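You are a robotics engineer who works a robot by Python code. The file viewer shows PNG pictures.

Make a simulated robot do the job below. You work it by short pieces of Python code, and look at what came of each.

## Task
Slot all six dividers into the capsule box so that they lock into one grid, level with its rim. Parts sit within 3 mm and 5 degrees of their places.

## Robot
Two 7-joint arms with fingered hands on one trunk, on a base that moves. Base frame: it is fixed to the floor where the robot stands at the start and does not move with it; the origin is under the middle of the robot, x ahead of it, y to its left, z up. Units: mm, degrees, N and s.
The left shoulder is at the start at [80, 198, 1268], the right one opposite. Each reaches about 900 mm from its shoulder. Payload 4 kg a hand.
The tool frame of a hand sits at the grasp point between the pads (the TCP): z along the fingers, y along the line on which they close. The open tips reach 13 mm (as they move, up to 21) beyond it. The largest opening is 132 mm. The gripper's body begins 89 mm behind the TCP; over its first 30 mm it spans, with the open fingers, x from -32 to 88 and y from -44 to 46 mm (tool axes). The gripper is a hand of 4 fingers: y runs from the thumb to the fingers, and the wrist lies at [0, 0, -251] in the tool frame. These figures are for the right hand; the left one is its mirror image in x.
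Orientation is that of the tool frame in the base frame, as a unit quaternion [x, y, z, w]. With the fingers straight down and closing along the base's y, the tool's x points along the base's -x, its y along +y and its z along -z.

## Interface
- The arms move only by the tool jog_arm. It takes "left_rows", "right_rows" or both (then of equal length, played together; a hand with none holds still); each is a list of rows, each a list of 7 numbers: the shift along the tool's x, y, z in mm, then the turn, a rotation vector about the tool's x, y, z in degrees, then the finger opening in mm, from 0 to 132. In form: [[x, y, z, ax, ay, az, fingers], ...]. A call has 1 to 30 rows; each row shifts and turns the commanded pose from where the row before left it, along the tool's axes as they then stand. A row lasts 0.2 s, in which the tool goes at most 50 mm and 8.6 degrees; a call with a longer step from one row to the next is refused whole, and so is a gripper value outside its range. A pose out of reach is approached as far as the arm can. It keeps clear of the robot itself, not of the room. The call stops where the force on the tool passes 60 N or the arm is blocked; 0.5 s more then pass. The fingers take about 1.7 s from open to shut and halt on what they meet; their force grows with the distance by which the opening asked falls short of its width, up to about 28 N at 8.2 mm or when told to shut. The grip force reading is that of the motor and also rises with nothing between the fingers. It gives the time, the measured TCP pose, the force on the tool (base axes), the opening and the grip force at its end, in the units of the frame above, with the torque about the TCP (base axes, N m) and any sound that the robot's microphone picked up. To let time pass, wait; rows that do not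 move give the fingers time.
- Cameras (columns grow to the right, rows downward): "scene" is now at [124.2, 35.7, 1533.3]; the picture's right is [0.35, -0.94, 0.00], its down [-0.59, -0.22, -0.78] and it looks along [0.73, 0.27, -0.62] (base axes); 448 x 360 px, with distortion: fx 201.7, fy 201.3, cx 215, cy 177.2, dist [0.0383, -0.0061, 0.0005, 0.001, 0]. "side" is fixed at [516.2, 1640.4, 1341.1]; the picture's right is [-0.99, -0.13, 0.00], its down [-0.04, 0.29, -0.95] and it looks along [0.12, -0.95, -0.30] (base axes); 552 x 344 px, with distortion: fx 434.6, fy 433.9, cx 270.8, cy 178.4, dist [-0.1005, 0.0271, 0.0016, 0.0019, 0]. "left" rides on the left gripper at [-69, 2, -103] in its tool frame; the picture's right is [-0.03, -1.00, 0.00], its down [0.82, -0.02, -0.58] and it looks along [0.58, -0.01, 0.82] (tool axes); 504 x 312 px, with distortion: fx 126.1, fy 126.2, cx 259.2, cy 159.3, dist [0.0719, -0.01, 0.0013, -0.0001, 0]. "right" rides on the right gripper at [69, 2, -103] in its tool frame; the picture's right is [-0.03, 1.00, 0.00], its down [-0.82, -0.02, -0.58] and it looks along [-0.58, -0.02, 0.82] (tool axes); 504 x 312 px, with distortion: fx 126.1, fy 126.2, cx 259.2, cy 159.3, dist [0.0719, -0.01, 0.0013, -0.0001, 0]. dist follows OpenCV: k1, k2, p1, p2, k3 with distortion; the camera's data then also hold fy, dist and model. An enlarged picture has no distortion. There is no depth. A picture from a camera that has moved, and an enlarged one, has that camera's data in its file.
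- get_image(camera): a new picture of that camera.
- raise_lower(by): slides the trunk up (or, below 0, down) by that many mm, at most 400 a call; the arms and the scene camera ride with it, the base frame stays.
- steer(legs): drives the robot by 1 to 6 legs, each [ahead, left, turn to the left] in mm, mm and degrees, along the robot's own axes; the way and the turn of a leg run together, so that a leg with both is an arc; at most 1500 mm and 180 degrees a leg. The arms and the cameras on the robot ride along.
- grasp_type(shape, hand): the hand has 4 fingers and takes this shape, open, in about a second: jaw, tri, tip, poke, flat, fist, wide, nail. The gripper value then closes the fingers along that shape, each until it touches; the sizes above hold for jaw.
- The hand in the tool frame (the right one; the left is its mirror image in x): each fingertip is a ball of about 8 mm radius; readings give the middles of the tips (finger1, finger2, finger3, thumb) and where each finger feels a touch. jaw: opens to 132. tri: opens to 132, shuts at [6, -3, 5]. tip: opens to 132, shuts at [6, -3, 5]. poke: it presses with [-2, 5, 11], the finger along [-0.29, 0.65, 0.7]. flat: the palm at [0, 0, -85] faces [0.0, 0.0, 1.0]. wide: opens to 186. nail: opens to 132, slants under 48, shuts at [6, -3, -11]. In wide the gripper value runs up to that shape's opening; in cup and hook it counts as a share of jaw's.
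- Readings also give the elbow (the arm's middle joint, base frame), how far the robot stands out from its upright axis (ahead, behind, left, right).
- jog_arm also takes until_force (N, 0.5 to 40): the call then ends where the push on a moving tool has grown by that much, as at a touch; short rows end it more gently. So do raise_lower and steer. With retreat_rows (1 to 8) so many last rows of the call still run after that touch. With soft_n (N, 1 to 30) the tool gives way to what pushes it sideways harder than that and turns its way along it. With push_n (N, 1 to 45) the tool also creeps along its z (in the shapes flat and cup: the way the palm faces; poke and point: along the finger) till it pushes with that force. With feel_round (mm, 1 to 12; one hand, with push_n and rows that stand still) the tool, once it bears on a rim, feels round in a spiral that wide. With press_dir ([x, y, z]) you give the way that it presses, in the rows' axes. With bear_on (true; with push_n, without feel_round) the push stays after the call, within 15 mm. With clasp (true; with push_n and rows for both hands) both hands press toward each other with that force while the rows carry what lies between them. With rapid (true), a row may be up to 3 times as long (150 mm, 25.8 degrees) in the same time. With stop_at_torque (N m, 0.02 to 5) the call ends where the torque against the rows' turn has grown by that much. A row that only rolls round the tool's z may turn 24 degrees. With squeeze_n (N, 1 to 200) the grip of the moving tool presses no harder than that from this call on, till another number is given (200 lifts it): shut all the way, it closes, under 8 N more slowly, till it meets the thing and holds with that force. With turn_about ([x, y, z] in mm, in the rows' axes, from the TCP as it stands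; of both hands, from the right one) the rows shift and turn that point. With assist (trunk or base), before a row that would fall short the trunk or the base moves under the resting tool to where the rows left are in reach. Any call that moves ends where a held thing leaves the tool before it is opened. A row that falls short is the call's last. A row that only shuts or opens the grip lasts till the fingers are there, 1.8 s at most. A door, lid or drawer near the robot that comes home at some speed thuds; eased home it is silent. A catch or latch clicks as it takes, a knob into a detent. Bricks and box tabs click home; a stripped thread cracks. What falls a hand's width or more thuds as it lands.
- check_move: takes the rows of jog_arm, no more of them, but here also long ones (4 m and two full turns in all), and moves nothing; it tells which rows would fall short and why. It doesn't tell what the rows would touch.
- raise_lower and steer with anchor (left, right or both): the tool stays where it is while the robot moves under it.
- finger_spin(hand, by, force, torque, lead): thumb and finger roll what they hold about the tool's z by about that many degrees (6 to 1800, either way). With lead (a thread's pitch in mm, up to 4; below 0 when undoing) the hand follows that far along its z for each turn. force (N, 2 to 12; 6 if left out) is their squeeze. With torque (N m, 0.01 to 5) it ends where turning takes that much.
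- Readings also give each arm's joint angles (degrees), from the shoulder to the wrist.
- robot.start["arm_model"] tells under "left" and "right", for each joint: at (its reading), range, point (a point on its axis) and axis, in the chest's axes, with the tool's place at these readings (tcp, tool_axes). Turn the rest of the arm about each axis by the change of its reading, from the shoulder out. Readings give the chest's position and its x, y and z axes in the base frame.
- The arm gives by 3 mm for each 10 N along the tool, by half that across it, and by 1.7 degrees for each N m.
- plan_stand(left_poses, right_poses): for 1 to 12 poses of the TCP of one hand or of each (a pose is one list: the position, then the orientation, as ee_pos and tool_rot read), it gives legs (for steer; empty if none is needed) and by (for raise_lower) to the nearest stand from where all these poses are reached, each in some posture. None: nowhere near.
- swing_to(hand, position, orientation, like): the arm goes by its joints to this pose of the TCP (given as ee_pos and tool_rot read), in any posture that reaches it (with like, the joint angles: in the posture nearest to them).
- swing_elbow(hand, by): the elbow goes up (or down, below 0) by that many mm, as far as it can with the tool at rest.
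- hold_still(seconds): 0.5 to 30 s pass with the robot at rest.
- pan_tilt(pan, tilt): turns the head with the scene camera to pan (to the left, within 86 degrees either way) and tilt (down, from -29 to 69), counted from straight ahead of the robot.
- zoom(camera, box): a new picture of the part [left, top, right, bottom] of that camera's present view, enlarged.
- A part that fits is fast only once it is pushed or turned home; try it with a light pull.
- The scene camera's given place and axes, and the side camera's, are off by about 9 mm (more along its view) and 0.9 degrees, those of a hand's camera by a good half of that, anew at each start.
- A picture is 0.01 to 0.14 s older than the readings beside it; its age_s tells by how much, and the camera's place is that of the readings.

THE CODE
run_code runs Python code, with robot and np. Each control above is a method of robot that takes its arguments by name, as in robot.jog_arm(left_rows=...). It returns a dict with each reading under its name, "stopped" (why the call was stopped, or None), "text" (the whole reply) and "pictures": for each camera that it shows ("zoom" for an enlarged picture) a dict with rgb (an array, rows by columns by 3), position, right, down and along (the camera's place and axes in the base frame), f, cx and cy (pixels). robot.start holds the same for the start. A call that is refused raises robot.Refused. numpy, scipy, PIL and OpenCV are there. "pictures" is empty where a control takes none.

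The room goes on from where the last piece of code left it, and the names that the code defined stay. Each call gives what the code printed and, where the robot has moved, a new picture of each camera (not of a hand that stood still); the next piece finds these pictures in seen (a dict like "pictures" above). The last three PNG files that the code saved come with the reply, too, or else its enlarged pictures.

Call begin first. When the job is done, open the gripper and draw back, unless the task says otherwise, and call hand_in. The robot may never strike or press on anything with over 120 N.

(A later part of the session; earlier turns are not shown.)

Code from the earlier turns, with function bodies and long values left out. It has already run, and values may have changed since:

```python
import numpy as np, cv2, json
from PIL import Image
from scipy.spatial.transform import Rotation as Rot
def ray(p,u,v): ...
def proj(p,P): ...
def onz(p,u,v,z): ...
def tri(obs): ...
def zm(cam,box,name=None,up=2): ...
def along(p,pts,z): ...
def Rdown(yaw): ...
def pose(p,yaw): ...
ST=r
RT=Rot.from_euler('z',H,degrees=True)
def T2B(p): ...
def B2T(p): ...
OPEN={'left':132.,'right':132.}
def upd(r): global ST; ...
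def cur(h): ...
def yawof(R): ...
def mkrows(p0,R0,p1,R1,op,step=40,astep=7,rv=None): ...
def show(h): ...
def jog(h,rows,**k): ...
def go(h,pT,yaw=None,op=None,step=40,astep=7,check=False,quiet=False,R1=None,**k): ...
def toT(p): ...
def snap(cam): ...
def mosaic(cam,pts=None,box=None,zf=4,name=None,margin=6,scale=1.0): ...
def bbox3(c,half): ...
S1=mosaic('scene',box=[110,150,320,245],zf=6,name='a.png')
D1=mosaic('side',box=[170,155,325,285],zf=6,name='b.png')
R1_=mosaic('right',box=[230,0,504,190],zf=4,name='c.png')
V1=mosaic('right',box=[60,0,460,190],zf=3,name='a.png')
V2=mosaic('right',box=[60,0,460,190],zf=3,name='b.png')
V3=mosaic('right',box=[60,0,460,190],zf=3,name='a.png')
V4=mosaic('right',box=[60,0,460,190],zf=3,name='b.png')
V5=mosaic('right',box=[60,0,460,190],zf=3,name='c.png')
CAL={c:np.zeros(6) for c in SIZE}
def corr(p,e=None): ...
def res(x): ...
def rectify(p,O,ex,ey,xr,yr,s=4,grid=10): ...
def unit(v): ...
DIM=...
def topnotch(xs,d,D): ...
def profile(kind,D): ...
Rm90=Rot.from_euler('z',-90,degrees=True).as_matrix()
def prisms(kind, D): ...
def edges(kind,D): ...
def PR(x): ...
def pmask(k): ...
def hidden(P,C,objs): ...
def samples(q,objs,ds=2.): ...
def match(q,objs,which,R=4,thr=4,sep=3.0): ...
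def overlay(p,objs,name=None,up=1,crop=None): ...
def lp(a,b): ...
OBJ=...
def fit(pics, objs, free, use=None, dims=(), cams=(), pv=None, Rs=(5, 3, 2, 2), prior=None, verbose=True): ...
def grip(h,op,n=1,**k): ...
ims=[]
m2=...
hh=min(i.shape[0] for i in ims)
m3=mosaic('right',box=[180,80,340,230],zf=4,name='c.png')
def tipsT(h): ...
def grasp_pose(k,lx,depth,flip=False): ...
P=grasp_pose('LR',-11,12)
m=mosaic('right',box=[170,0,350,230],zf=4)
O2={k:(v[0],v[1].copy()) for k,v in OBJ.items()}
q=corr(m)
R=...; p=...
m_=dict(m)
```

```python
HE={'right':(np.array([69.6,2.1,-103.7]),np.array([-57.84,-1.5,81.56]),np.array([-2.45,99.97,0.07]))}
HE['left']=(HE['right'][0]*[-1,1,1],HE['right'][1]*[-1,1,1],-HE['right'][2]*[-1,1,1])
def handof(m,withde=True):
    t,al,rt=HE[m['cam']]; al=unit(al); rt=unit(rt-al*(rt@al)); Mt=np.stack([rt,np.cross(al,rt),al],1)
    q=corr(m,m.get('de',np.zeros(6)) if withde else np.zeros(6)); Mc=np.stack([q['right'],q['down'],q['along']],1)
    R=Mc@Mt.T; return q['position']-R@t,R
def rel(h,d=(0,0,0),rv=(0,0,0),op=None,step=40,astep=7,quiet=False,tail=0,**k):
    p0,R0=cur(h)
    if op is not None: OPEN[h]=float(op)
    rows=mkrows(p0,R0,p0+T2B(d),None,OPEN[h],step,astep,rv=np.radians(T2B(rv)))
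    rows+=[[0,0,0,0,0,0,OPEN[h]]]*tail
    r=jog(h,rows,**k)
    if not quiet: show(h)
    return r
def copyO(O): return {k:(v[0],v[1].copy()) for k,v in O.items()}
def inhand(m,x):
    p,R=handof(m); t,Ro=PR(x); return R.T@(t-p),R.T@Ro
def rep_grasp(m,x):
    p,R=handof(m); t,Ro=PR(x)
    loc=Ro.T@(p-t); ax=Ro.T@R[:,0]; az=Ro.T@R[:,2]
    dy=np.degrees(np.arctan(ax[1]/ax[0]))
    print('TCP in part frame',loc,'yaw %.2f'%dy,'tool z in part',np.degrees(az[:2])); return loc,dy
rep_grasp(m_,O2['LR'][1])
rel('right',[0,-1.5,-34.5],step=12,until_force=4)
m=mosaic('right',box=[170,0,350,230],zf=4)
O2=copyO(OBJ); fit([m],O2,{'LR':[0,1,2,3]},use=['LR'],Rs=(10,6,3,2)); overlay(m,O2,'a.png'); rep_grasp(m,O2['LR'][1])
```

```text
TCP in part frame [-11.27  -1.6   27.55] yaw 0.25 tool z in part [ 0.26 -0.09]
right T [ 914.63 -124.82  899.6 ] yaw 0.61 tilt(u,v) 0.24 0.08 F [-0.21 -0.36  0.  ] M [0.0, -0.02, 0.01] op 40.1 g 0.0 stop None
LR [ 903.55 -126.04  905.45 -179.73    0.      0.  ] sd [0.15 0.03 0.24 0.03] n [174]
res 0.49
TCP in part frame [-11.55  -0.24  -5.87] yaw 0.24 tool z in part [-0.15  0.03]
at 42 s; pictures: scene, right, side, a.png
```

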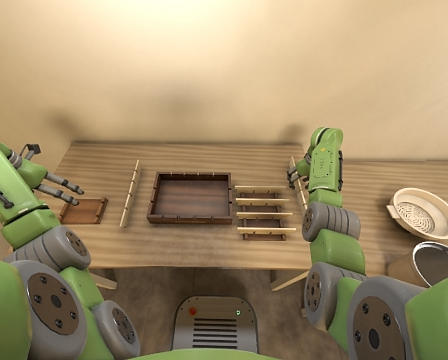

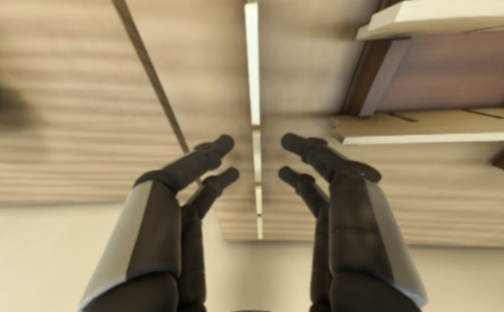

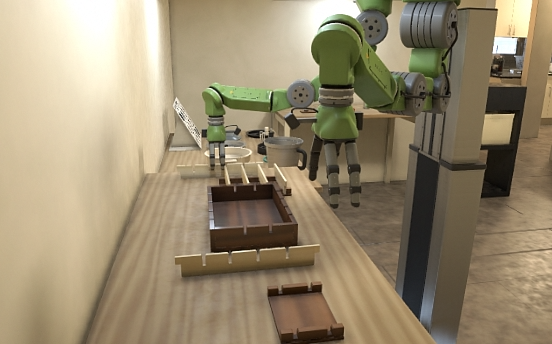

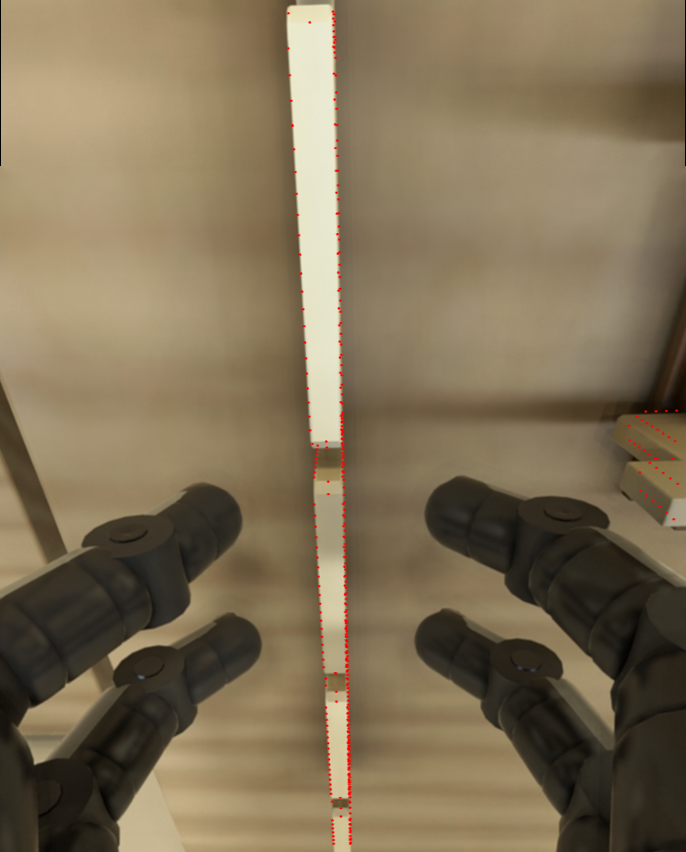

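```python
OPEN['right']=0.
jog('right',[[0,0,0,0,0,0,o] for o in (30,22,16,12,8,4,0,0,0)]); show('right')
print(ST['text'])
m=mosaic('right',box=[170,0,350,230],zf=4,name='a.png')
```

```text
right T [ 914.37 -124.64  899.5 ] yaw 0.61 tilt(u,v) 0.24 0.08 F [ 1.21 -0.14 -0.3 ] M [0.0, -0.03, 0.02] op 11.7 g 28.4 stop None
t: 44.9
left_ee_pos: [498.4, 892.8, 1086.8]
left_tool_rot: [-0.141, 0.99, 0.0, -0.001]
left_wrist_force: [0.1, 0.6, -0.1]
left_mean force: [-0.02, 0.01, -0.04]
left_moment: [-0.01, -0.03, -0.05]
left_opening: 132.0
left_gripper_force: 0.1
left_shape: jaw
left_fingertips: [[-18.6, 73.8, 4.5], [18.3, 74.2, 4.4], [18.1, -74.8, 5.0], [-18.0, -74.0, 4.6]]
left_joint angles: [42.9, -8.3, 90.3, 35.5, 72.4, -161.9, 119.5]
left_elbow: [347.3, 646.7, 1229.4]
right_ee_pos: [912.6, 137.0, 899.5]
right_tool_rot: [-0.147, 0.989, 0.001, 0.002]
right_wrist_force: [1.2, 0.2, -0.3]
right_mean force: [0.13, 0.14, 0.07]
right_moment: [0.01, -0.03, 0.02]
right_opening: 11.7
right_gripper_force: 28.4
right_shape: jaw
right_fingertips: [[17.3, 6.0, 2.1], [-17.5, 6.5, 2.2], [-17.5, -8.2, 1.9], [18.8, -9.2, 2.9]]
right_touch: [[17.4, 2.3, 2.3], [-18.8, 3.3, 1.7], [-17.4, -3.1, 1.2], [18.8, -3.8, 1.3]]
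right_joint angles: [16.6, 19.7, 37.9, 36.6, 142.0, 115.0, 34.5]
right_elbow: [600.0, 135.8, 1167.8]
right joints allow a turn about the tool's z of: [140.0, -210.0]
trunk travel left (down, up): [-792.0, 48.0]
robot x, y, heading: [251.4, 307.9, 16.3]
stands out: [646.0, 275.0, 576.0, 407.0]
chest position: [254.6, 309.4, 1383.7]
chest axes: [[0.9603, 0.2789, -0.0025], [-0.2789, 0.9603, -0.0003], [0.0023, 0.0009, 1.0]]
head pan, tilt: [0.0, 54.9]
at 45 s; pictures: scene, right, side, a.png
```

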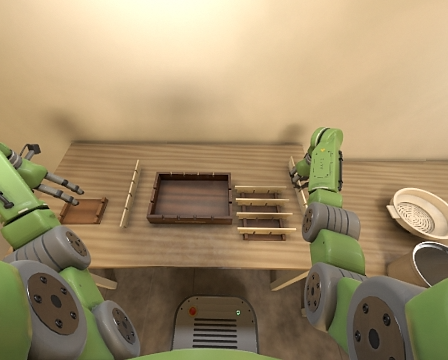

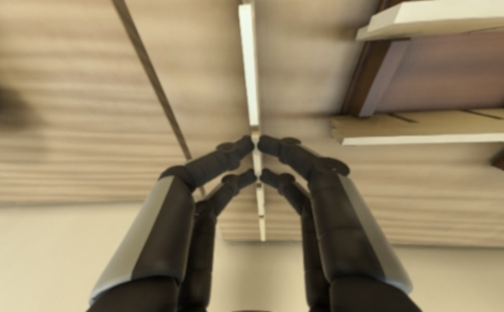

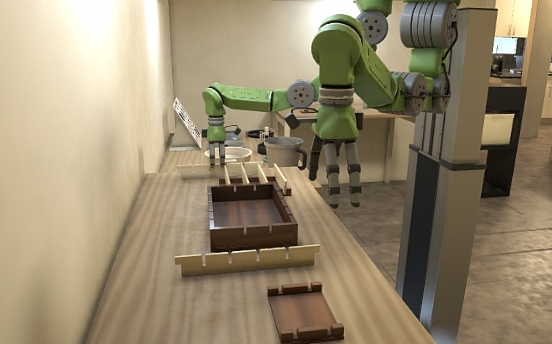

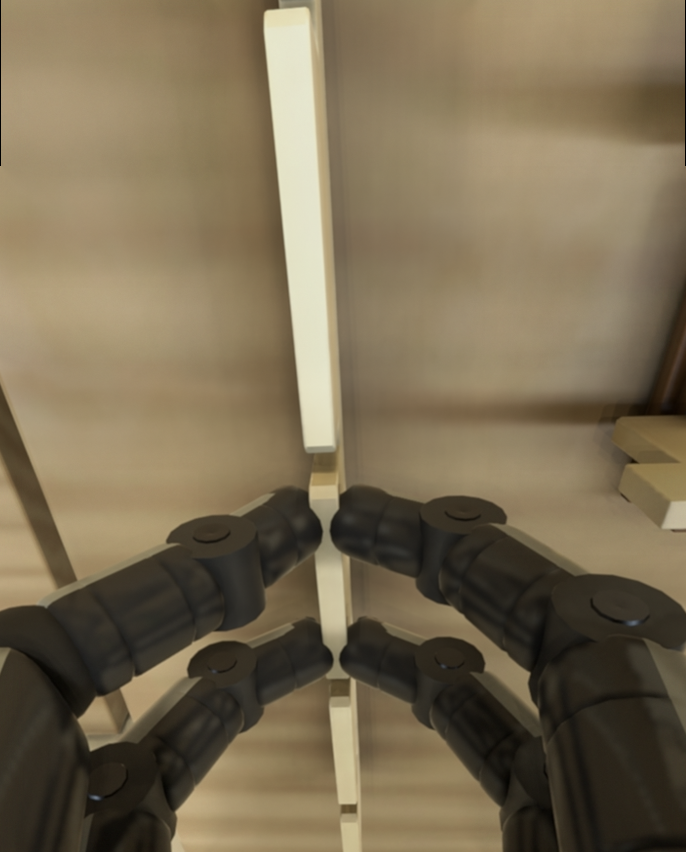

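```python
p=B2T(cur('right')[0])
d=mosaic('side',pts=bbox3(p,[170,10,50]),zf=6,scale=1.5)
s=mosaic('scene',pts=bbox3(p,[170,50,40]),zf=6,scale=1.5)
O2=copyO(OBJ); fit([m,d,s],O2,{'LR':[0,1,2,3,4,5]},use=['LR'],Rs=(12,8,5,3,2),pv=(.7,.15)); rep_grasp(m,O2['LR'][1])
im=overlay(d,O2); 
for uv in proj(corr(d),tipsT('right')): cv2.circle(im,tuple(int(x) for x in uv),3,(0,255,0),-1)
Image.fromarray(im).save('a.png'); overlay(s,O2,'b.png'); overlay(m,O2,'c.png');
```

```text
LR [ 899.72 -125.02  910.05 -178.19    0.03   -0.42] sd [0.74 0.66 0.95 0.11 0.13 0.14] n [94, 515, 468]
res 0.64
TCP in part frame [-15.39   0.6  -10.44] yaw -1.06 tool z in part [-0.19  0.35]
at 45 s; pictures: a.png, b.png, c.png
```

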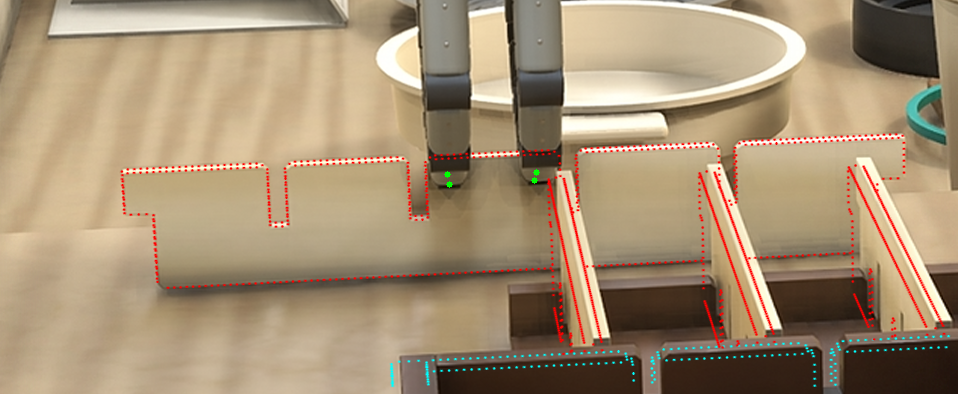

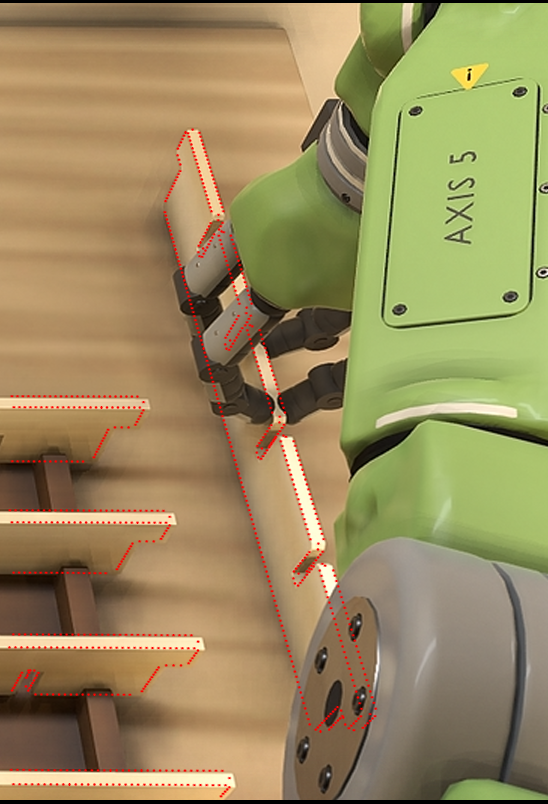

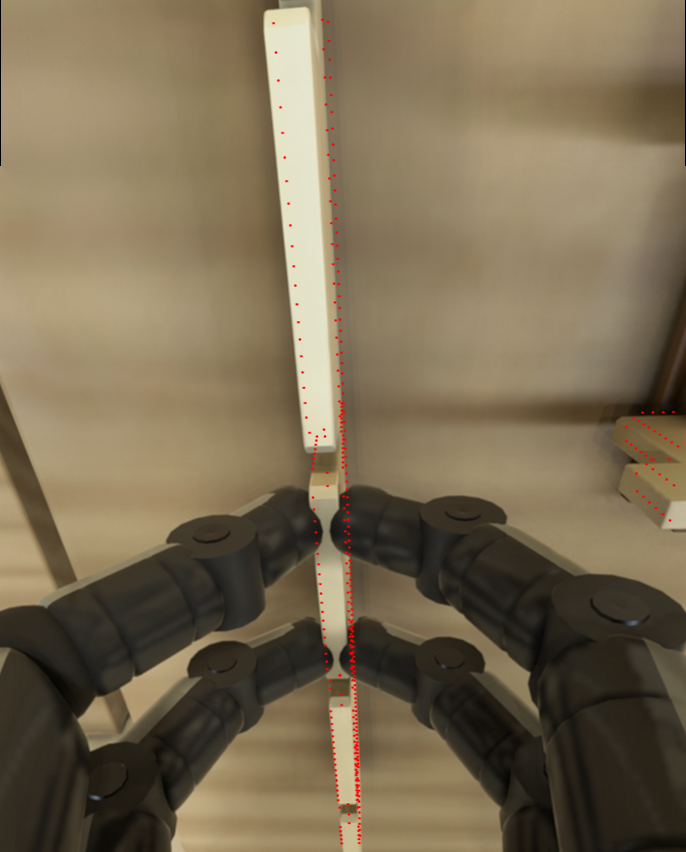

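```python
def toolcam(m):
    t,al,rt=HE[m['cam']]; al=unit(al); rt=unit(rt-al*(rt@al))
    q=dict(m); q.update(position=t.copy(),right=rt,down=np.cross(al,rt),along=al); return q
def sil(q,c,r,n=72):
    d=c-q['position']; L=np.linalg.norm(d); d=d/L; e1=unit(np.cross(d,[1,0,0])); e2=np.cross(d,e1)
    a=np.linspace(0,2*np.pi,n,endpoint=False); N=np.outer(np.cos(a),e1)+np.outer(np.sin(a),e2)
    N=N*np.sqrt(1-(r/L)**2)-d*r/L
    return proj(q,c+r*N),N
def drawballs(m,tips,e,r=8,up=2):
    q=corr(toolcam(m),e); im=cv2.resize(m['rgb'],None,fx=up,fy=up,interpolation=cv2.INTER_CUBIC)
    im=(255*(im/255.)**.6).astype(np.uint8)
    for c in tips:
        for u,v in (sil(q,np.array(c,float),r,36)[0]+.5)*up-.5: cv2.circle(im,(int(u),int(v)),1,(255,0,0),-1)
    return im
def tps(y): return [[18,y,5],[-18,y,5],[-18,-y,5],[18,-y,5]]
def dz(e,cam,dzv):
    q=toolcam({'cam':cam}); M=np.stack([q['right'],q['down'],q['along']],1); e=e.copy(); e[:3]+=M.T@np.array([0,0,dzv]); return e
rows=[]
for k in (0,5):
    e=dz(CAL['right'],'right',k)
    a=drawballs(V1,tps(74),e)[640:1016]; b=drawballs(m_,tps(27.6),e)[900:1400,300:1060]
    a=np.hstack([a[:,440:760],a[:,1400:1720]]); a=np.vstack([a,np.zeros((500-a.shape[0],a.shape[1],3),np.uint8)])
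    rows.append(np.hstack([a,b]))
Image.fromarray(np.vstack(rows)).save('a.png')
```

```text
at 45 s; pictures: a.png
```

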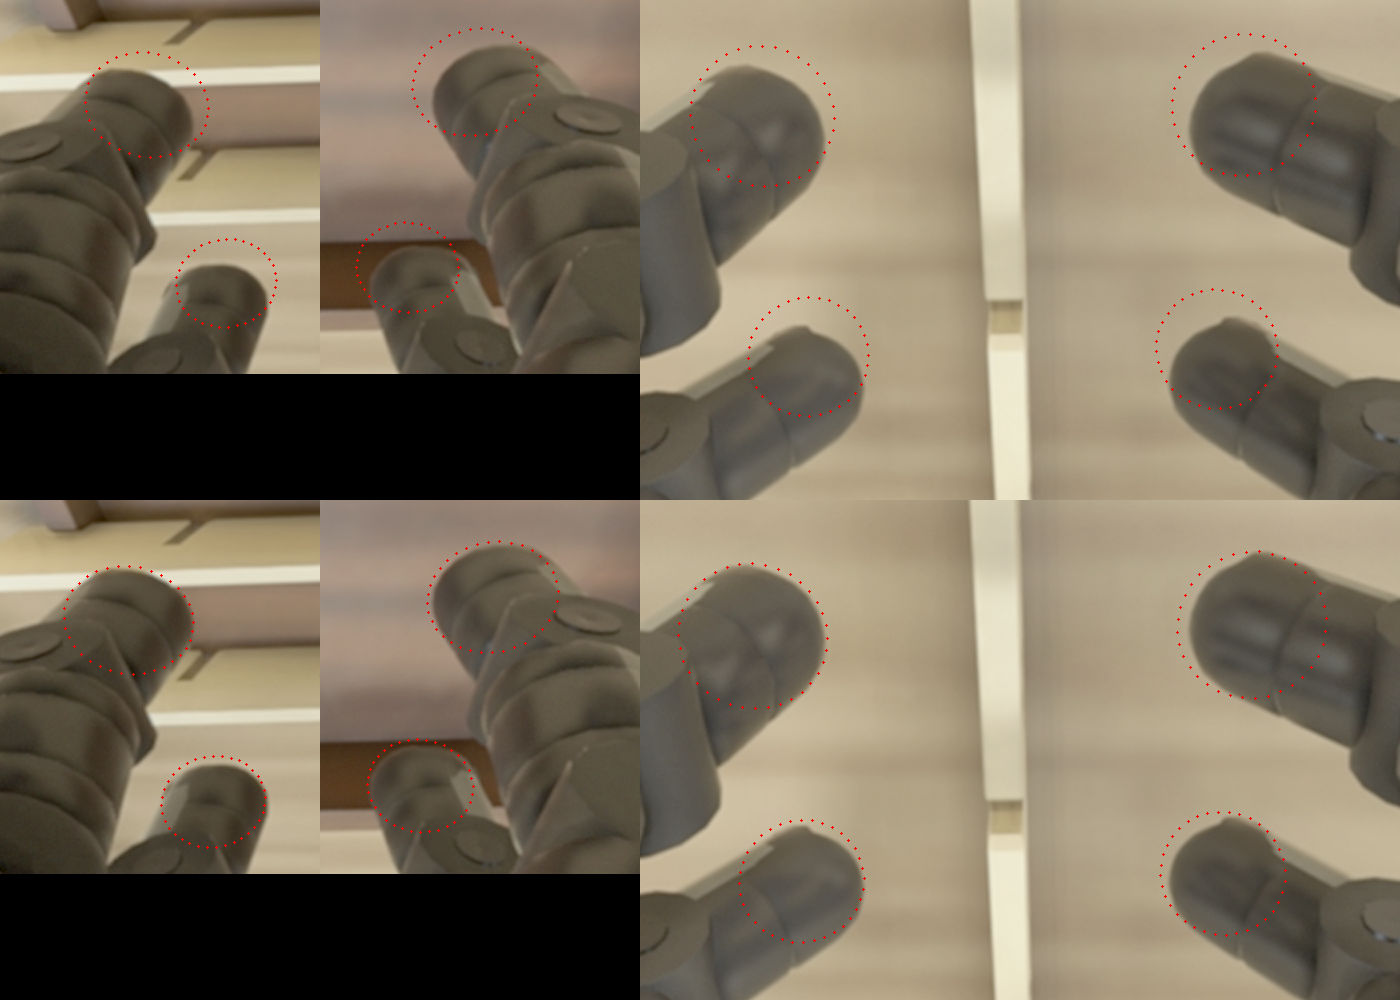

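```python
CAL['right']=dz(CAL['right'],'right',5.5); CAL['right'][0]-=0.3
for c,pp in (('scene',S1),('side',D1)):
    M=np.stack([pp['right'],pp['down'],pp['along']],1); CAL[c][:3]+=M.T@np.array([0,0,-5.5])
for k in OBJ: OBJ[k][1][2]-=5.5
OPEN['right']=30.
jog('right',[[0,0,0,0,0,0,o] for o in (3,6,9,12,15,20,25,30,30)]); show('right')
m=mosaic('right',box=[170,0,350,230],zf=4)
O2=copyO(OBJ); O2['LR'][1][[1,3]]=[-126.5,-178.3]
fit([m],O2,{'LR':[0,1,2,3]},use=['LR'],Rs=(14,8,4,2)); overlay(m,O2,'a.png'); rep_grasp(m,O2['LR'][1])
```

```text
right T [ 914.27 -124.62  899.7 ] yaw 0.61 tilt(u,v) 0.24 0.08 F [-0.32 -0.74  0.4 ] M [-0.01, -0.02, 0.0] op 30.6 g 0.0 stop None
LR [ 904.14 -126.79  899.05 -177.83    0.      0.  ] sd [0.3  0.04 0.6  0.03] n [251]
res 0.39
TCP in part frame [-10.69  -0.87   0.66] yaw -1.65 tool z in part [-0.17  0.03]
at 48 s; pictures: scene, right, side, a.png
```

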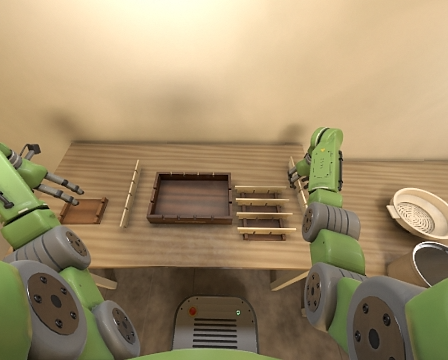

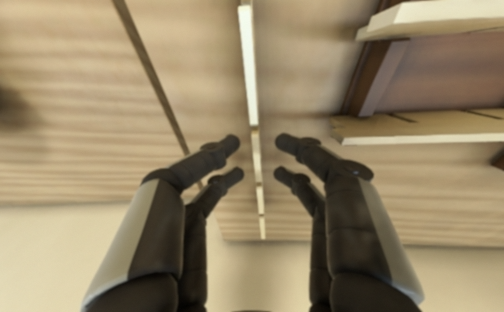

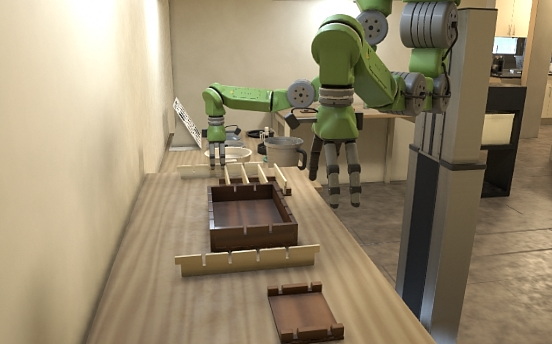

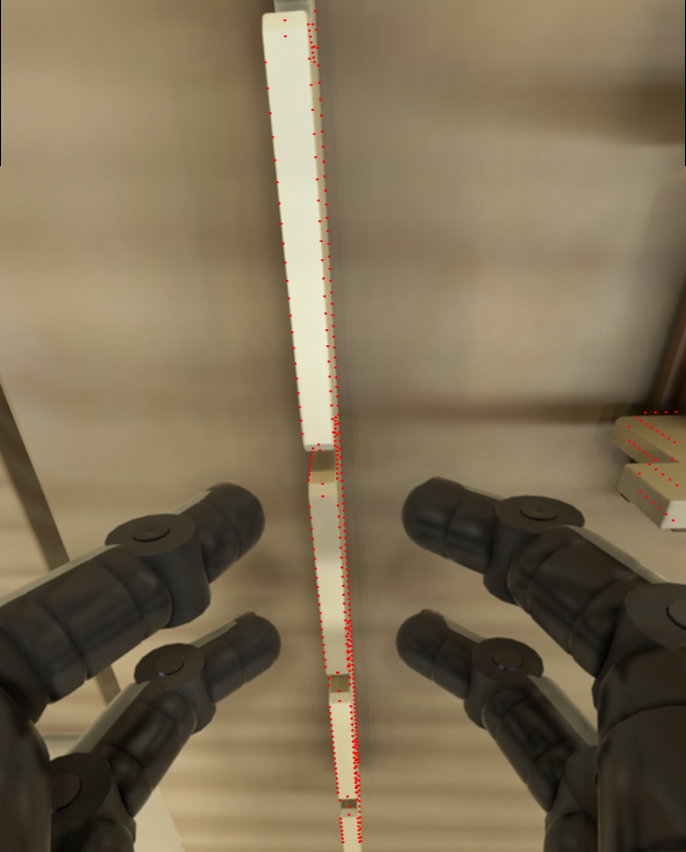

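```python
OBJ['LR']=O2['LR']
rel('right',[0,-0.5,-12],step=6,until_force=4)
OPEN['right']=0.
jog('right',[[0,0,0,0,0,0,o] for o in (22,16,12,8,4,0,0,0)],squeeze_n=16); show('right')
print(ST['right_fingertips'],ST.get('right_touch'))
rel('right',[0,0,15],step=5)
print(ST['right_fingertips'],ST.get('right_touch'))
m=mosaic('right',box=[170,0,350,230],zf=4)
O2=copyO(OBJ); O2['LR'][1][2]+=15
fit([m],O2,{'LR':[0,1,2,3,4,5]},use=['LR'],Rs=(14,8,4,2)); overlay(m,O2,'a.png'); rep_grasp(m,O2['LR'][1])
```

```text
right T [ 913.2  -124.72  887.9 ] yaw 0.61 tilt(u,v) 0.26 0.20 F [ 0.63  0.02 -0.5 ] M [0.02, 0.03, 0.0] op 31.2 g 0.0 stop None
right T [ 913.17 -124.81  887.9 ] yaw 0.61 tilt(u,v) 0.24 0.08 F [-0.18 -0.26 -0.2 ] M [-0.01, -0.01, 0.0] op 9.6 g 16.1 stop None
[[18.0, 6.9, 2.9], [-17.9, 8.0, 2.3], [-17.8, -7.9, 2.6], [18.4, -9.4, 3.2]] [[17.5, 2.0, 3.2], [-18.5, 3.9, 2.8], [-18.3, -2.7, 2.8], [19.3, -4.0, 3.1]]
right T [ 914.5  -126.35  902.6 ] yaw 0.61 tilt(u,v) 0.36 0.07 F [-0.63 -0.02 -1.1 ] M [-0.01, -0.06, 0.02] op 9.6 g 16.2 stop None
[[18.0, 6.9, 2.9], [-17.9, 8.0, 2.3], [-17.8, -7.9, 2.6], [18.4, -9.4, 3.2]] [[17.6, 1.6, 3.0], [-18.7, 2.7, 3.0], [-18.1, -2.6, 2.2], [19.5, -4.0, 3.3]]
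LR [ 903.95 -126.9   914.63 -178.22    0.95    1.56] sd [0.31 0.03 0.48 0.02 0.31 0.06] n [357]
res 0.49
TCP in part frame [-10.74  -0.79 -11.99] yaw -1.26 tool z in part [ 0.78 -1.64]
at 53 s; pictures: scene, right, side, a.png
```

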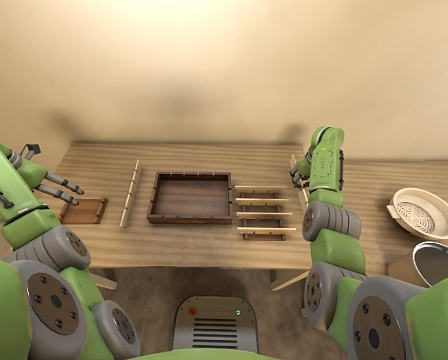

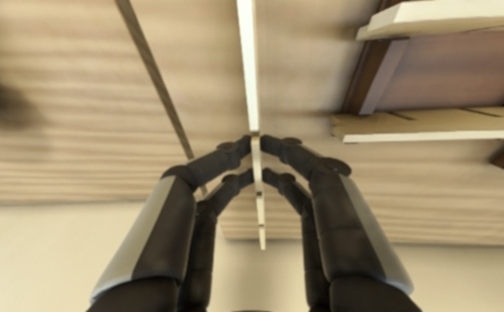

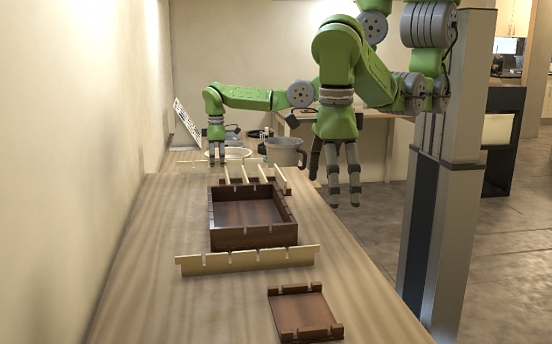

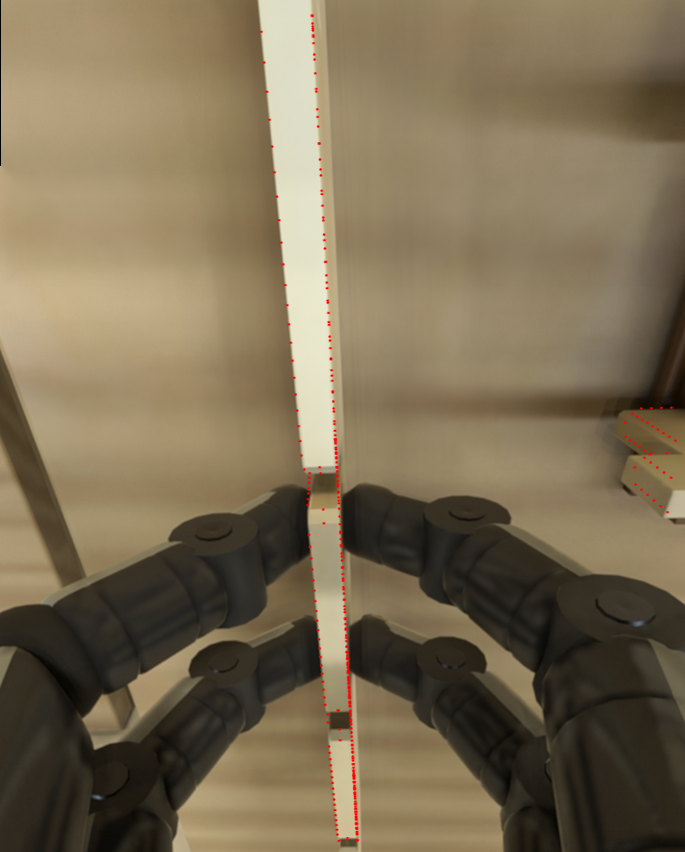

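```python
def topose(t,R): return np.r_[t,Rot.from_matrix(R).as_euler('ZYX',degrees=True)]
def handT(h): p,R=cur(h); return B2T(p),(RT.inv()*R).as_matrix()
def target(kind,i,dz=0):
    t,R=PR(OBJ['box'][1])
    if kind=='long': return topose(t+R@[DIM['b%d'%i],0,dz],R@Rm90)
    return topose(t+R@[0,-DIM['a%d'%i],dz],R)
def held(h,G,hp=None):
    p,R=hp or handT(h); return topose(p+R@G[0],R@G[1])
def carry(h,xc,xt,**k):
    # move the held part from pose xc to pose xt by a relative move
    p,R=handT(h); tc,Rc=PR(xc); tt,Rt=PR(xt); dR=Rt@Rc.T
    return rel(h,tt+dR@(p-tc)-p,Rot.from_matrix(dR).as_rotvec(degrees=True),**k)
def err(x,xt,kind):
    t,R=PR(x); tt,Rt=PR(xt); l=155 if kind=='long' else 100
    e=topose(Rt.T@(t-tt),Rt.T@R)
    ends=[Rt.T@(t+R@[s*l,0,-17.5]-tt)-[s*l,0,-17.5] for s in(-1,1)]
    bot=Rt.T@(t+R@[0,0,-49]-tt)-[0,0,-49]
    print('err(along,across,z,yaw,pitch,roll)',e,'tabs',ends[0][1:],ends[1][1:],'bottom',bot[:2]); return e
PV={'right':(.8,.15),'left':(.8,.15),'scene':(.8,.15),'side':(.05,.01)}
def views(h,x,kind,withbox=True):
    t,R=PR(x); l=165 if kind=='long' else 110
    pts=np.array([t+R@[a*l,0,z] for a in(-1,1) for z in(0,-50)])
    if withbox: pts=np.vstack([pts,bbox3(OBJ['box'][1][:3]+[0,0,-20],[107,162,20])])
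    return [mosaic(h,box=[100,0,420,250],zf=3.5),mosaic('side',pts=pts,zf=6,margin=4),mosaic('scene',pts=pts,zf=6,margin=4)]
def measure(h,k,G,xt,save=True,Rs=(6,4,2.5,2),x0=None):
    global PV_
    kind=OBJ[k][0]; x=held(h,G); P=views(h,x,kind)
    stat=[n for n in OBJ if n!=k and (n=='box' or n in DONE)]
    OBJ[k]=(kind,held(h,G,handof(P[0])) if x0 is None else x0.copy())
    fit(P,OBJ,{},use=['box'],pv=PV,Rs=(5,3),verbose=False)
    if x0 is None: OBJ[k]=(kind,held(h,G,handof(P[0])))
    fit(P,OBJ,{k:[0,1,2,3,4,5]},use=[k]+stat,pv=PV,Rs=Rs)
    PV_=P; rep_grasp(P[0],OBJ[k][1]); e=err(OBJ[k][1],xt,kind)
    if save:
        for p,n in zip(P,'abc'): overlay(p,OBJ,n+'.png')
    return inhand(P[0],OBJ[k][1])
DONE=[]
x=O2['LR'][1].copy(); x[4]=0.3; x[5]=0
G=inhand(m,x)
rel('right',[0,0,90],step=20)
xt=target('long',2)
carry('right',held('right',G),target('long',2,90),step=25,astep=5)
carry('right',held('right',G),target('long',2,62),step=15)
G=measure('right','LR',G,xt)
```

```text
right T [ 913.34 -124.97  992.6 ] yaw 0.61 tilt(u,v) 0.36 0.07 F [ 0.26 -0.18 -1.  ] M [0.01, -0.02, 0.0] op 9.6 g 15.9 stop None
right T [868.36 336.19 988.3 ] yaw 89.23 tilt(u,v) -0.21 -0.30 F [ 1.02 -1.13  0.4 ] M [0.02, 0.01, -0.02] op 9.6 g 15.3 stop None
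right T [869.29 335.09 966.2 ] yaw 88.49 tilt(u,v) -0.28 -0.20 F [-0.73  0.   -0.2 ] M [0.0, 0.0, -0.02] op 9.7 g 16.1 stop None
LR [870.85 324.43 978.95 -90.07   0.07  -1.43] sd [0.06 0.13 0.14 0.02 0.07 0.06] n [235, 356, 369]
res 0.54
TCP in part frame [-11.26  -0.15 -12.84] yaw -1.33 tool z in part [0.27 1.08]
err(along,across,z,yaw,pitch,roll) [ 1.74  0.85 64.93 -0.29  0.07 -1.43] tabs [ 1.19 65.13] [-0.36 64.75] bottom [ 1.67 -0.36]
at 60 s; pictures: scene, right, side, a.png, b.png, c.png
```

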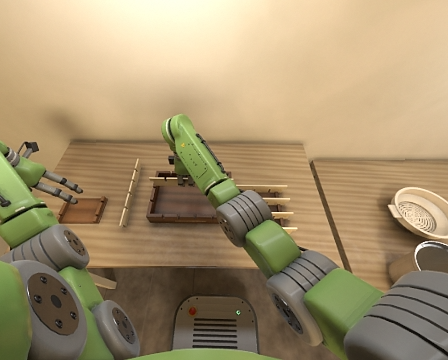

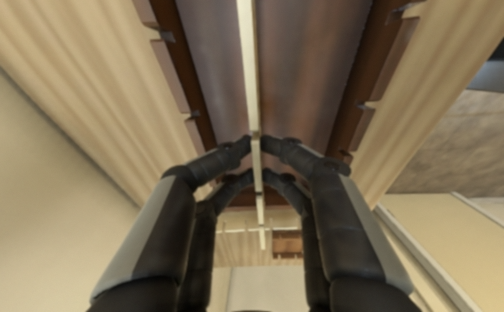

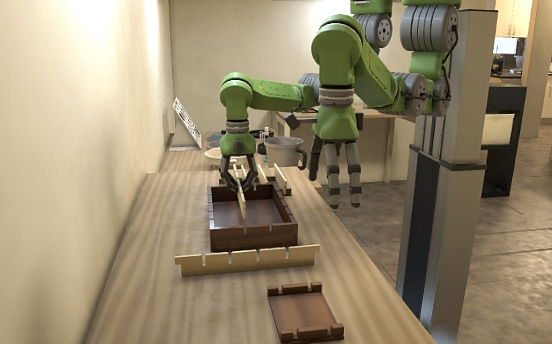

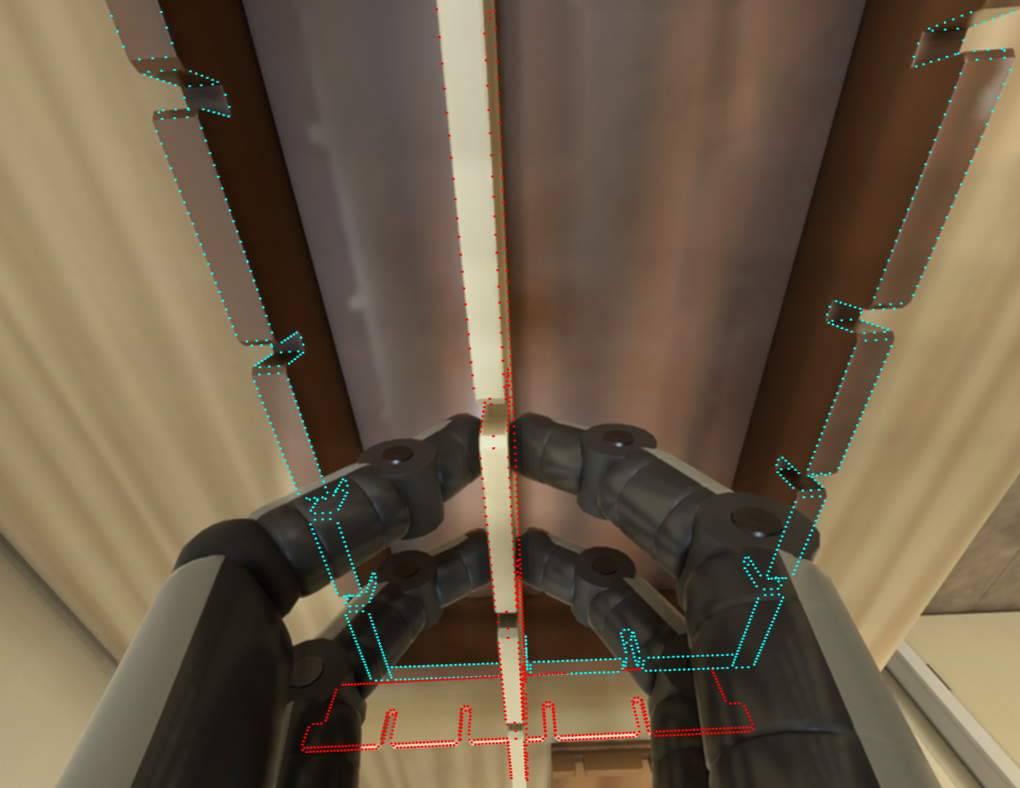

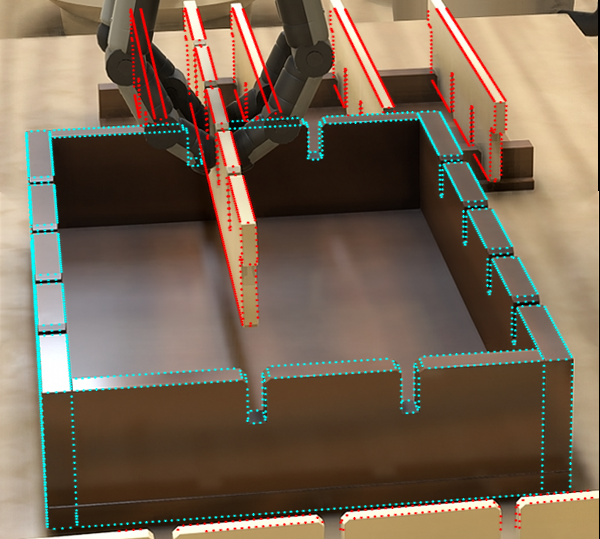

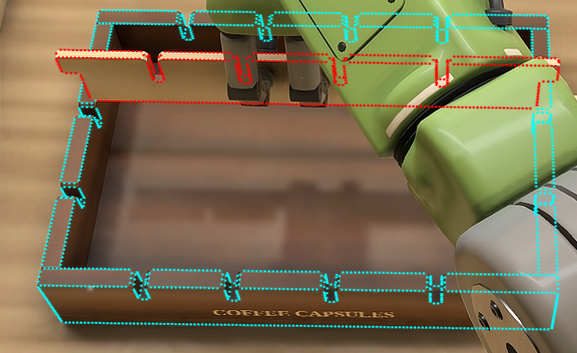

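```python
carry('right',OBJ['LR'][1],target('long',2,53),step=6,until_force=3)
G=measure('right','LR',G,xt,save=False)
```

```text
right T [870.84 336.82 954.1 ] yaw 89.14 tilt(u,v) 1.26 -0.35 F [ 0.28  0.23 -0.6 ] M [0.03, 0.01, 0.0] op 9.4 g 16.3 stop None
LR [870.93 326.26 967.7  -89.37  -0.44   0.25] sd [0.05 0.13 0.13 0.02 0.07 0.06] n [247, 367, 367]
res 0.54
TCP in part frame [-11.29  -0.2  -12.67] yaw -1.47 tool z in part [0.01 0.93]
err(along,across,z,yaw,pitch,roll) [-0.09  0.95 53.68  0.41 -0.44  0.25] tabs [-0.08 52.48] [ 2.13 54.88] bottom [0.29 1.17]
at 61 s; pictures: scene, right, side, 242_zoom.png, 244_zoom.png, 245_zoom.png
```

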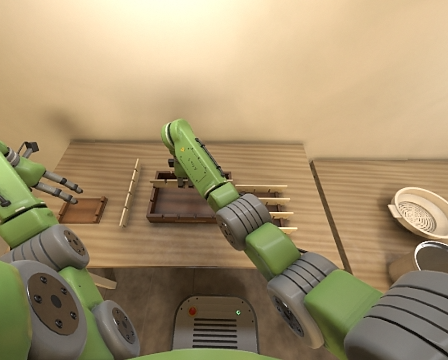

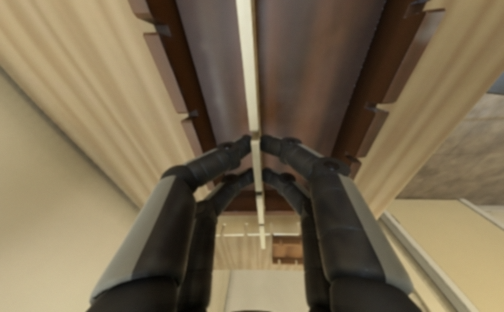

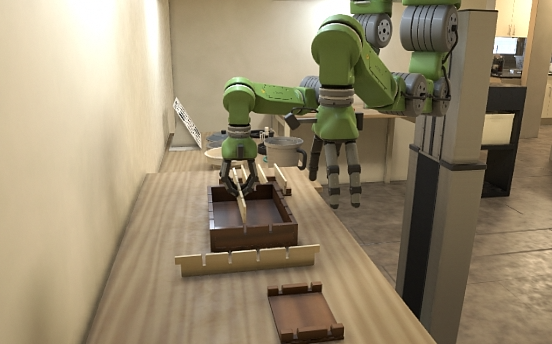

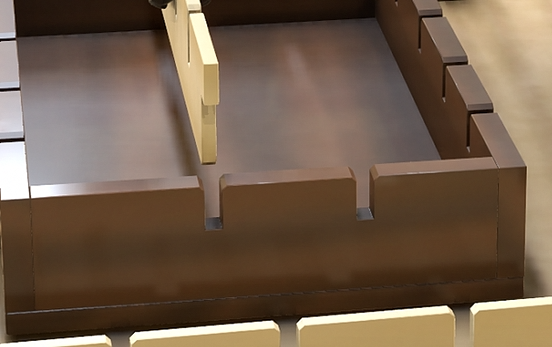

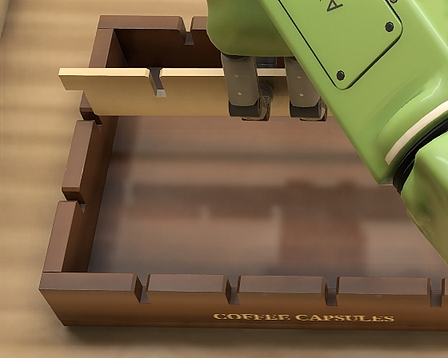

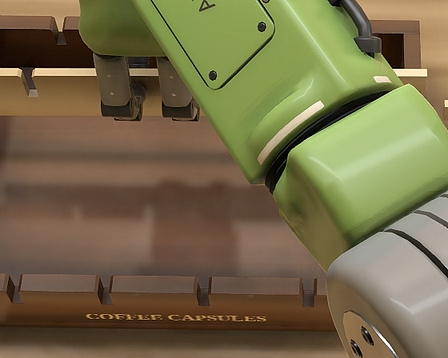

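```python
def step_to(h,k,xt,dzv,gain=.65,step=4,uf=3,**kw):
    x=OBJ[k][1]; g=x.copy(); d=xt-x; d[3]=(d[3]+180)%360-180; g=x+gain*d; g[2]=xt[2]+dzv
    return carry(h,x,g,step=step,until_force=uf,**kw)
def small(P,name='a.png'):
    ims=[overlay(p,OBJ) for p in P]; hh=520
    ims=[cv2.resize(i,None,fx=hh/i.shape[0],fy=hh/i.shape[0],interpolation=cv2.INTER_AREA) if i.shape[0]>hh else np.vstack([i,np.zeros((hh-i.shape[0],i.shape[1],3),np.uint8)]) for i in ims]
    Image.fromarray(np.hstack([i[:hh] for i in ims])).save(name)
step_to('right','LR',xt,22)
G=measure('right','LR',G,xt,save=False); small(PV_[1:])
```

```text
right T [869.53 337.   925.8 ] yaw 88.65 tilt(u,v) 1.26 0.21 F [-0.19 -2.44  1.2 ] M [0.14, 0.0, 0.03] op 9.3 g 15.9 stop stopped in row 8 (right hand): the force on the tool changed by as much as was asked; the commanded pose now lies on the row's line, as far along as the tool got
LR [870.38 326.08 938.34 -89.71   1.97   0.24] sd [0.05 0.13 0.13 0.02 0.07 0.06] n [254, 337, 349]
res 0.54
TCP in part frame [-11.53  -0.28 -12.69] yaw -1.67 tool z in part [1.78 0.95]
err(along,across,z,yaw,pitch,roll) [ 0.08  0.39 24.31  0.07  1.97  0.24] tabs [ 0.28 29.65] [ 0.65 19.  ] bottom [-1.6  0.6]
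at 64 s; pictures: scene, right, side, a.png
```

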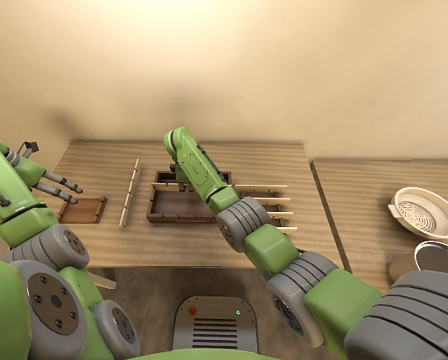

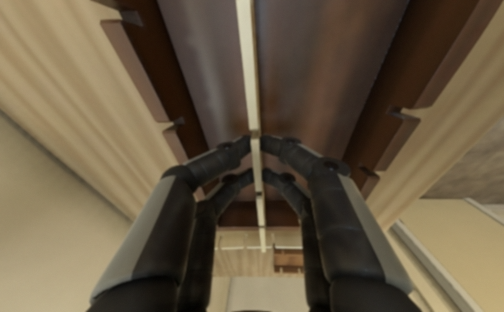

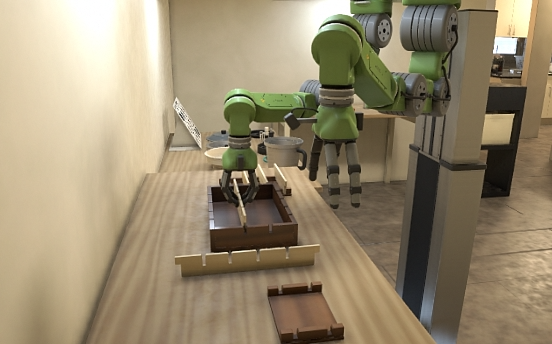

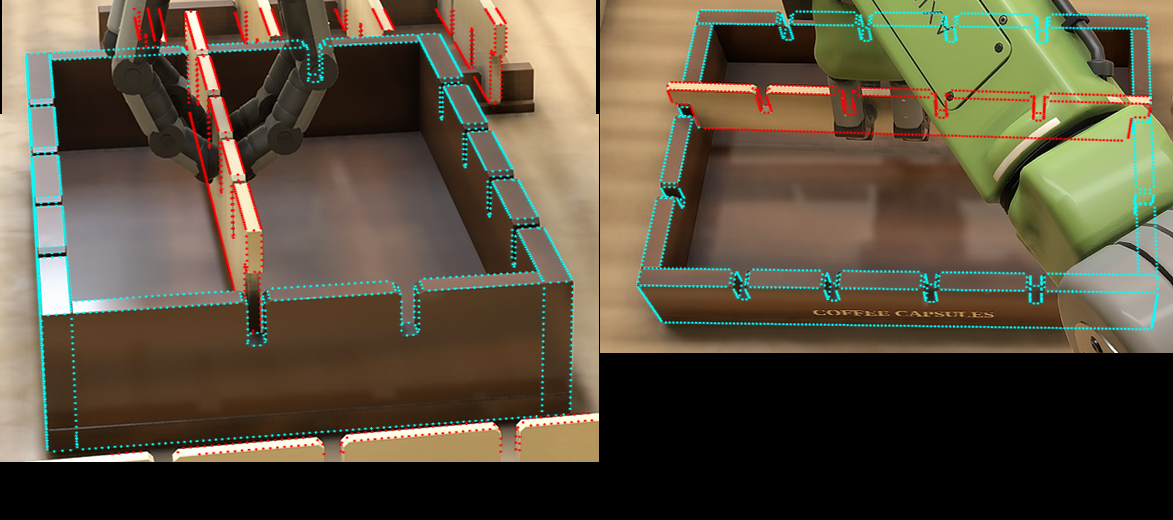

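```python
rel('right',[0,-1.3,3],step=4)
G=measure('right','LR',G,xt,save=False); small(PV_[1:])
```

```text
right T [870.54 339.72 927.9 ] yaw 88.81 tilt(u,v) 1.08 0.08 F [-0.09 -1.02  1.  ] M [0.04, -0.04, 0.02] op 9.2 g 15.9 stop None
LR [870.33 326.71 940.52 -89.69   1.1    0.36] sd [0.05 0.13 0.13 0.02 0.07 0.06] n [251, 333, 362]
res 0.56
TCP in part frame [-11.43  -0.27 -12.55] yaw -1.64 tool z in part [1.01 0.81]
err(along,across,z,yaw,pitch,roll) [-0.54  0.34 26.5   0.09  1.1   0.36] tabs [ 0.22 29.48] [ 0.68 23.53] bottom [-1.48  0.65]
at 64 s; pictures: scene, side, a.png
```

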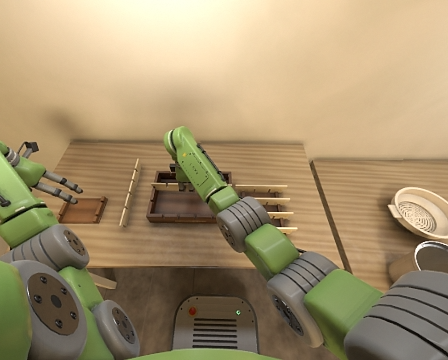

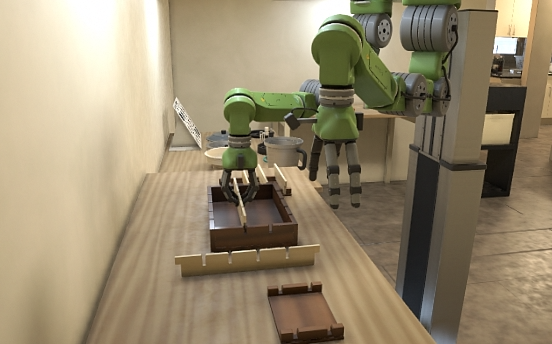

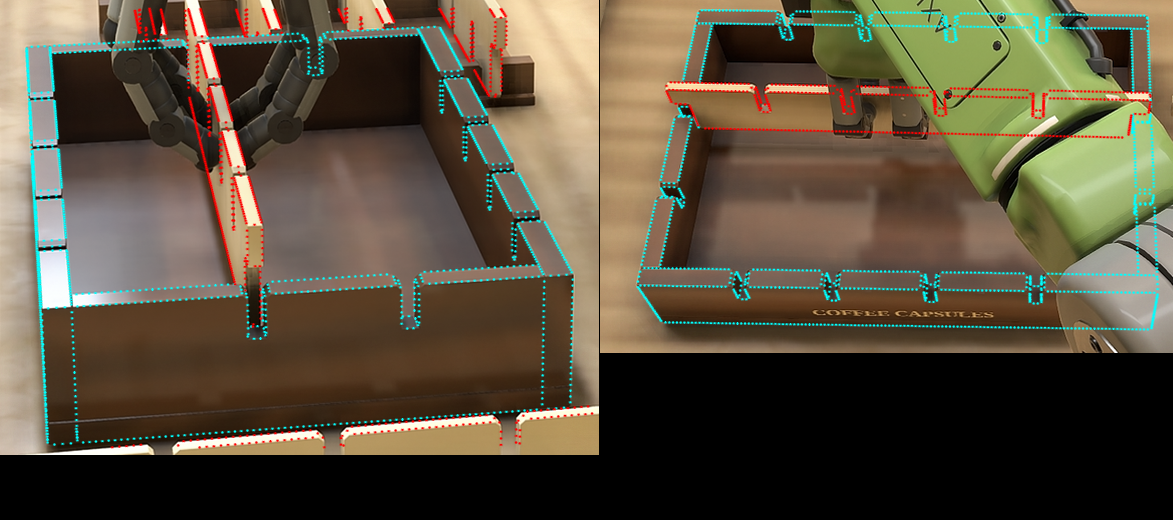

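```python
rel('right',[0,-1.6,2],step=4)
G=measure('right','LR',G,xt,save=False); small(PV_[1:])
```

```text
right T [870.75 337.58 930.3 ] yaw 88.81 tilt(u,v) 1.08 0.08 F [-0.67  0.92 -0.3 ] M [0.07, 0.02, -0.02] op 9.2 g 15.8 stop None
LR [870.28 325.21 942.7  -89.7    0.48   0.39] sd [0.05 0.13 0.13 0.02 0.07 0.06] n [252, 332, 350]
res 0.54
TCP in part frame [-11.32  -0.23 -12.52] yaw -1.64 tool z in part [0.44 0.74]
err(along,across,z,yaw,pitch,roll) [ 0.96  0.29 28.68  0.08  0.48  0.39] tabs [ 0.19 29.98] [ 0.63 27.38] bottom [0.54 0.62]
at 65 s; pictures: scene, side, a.png
```

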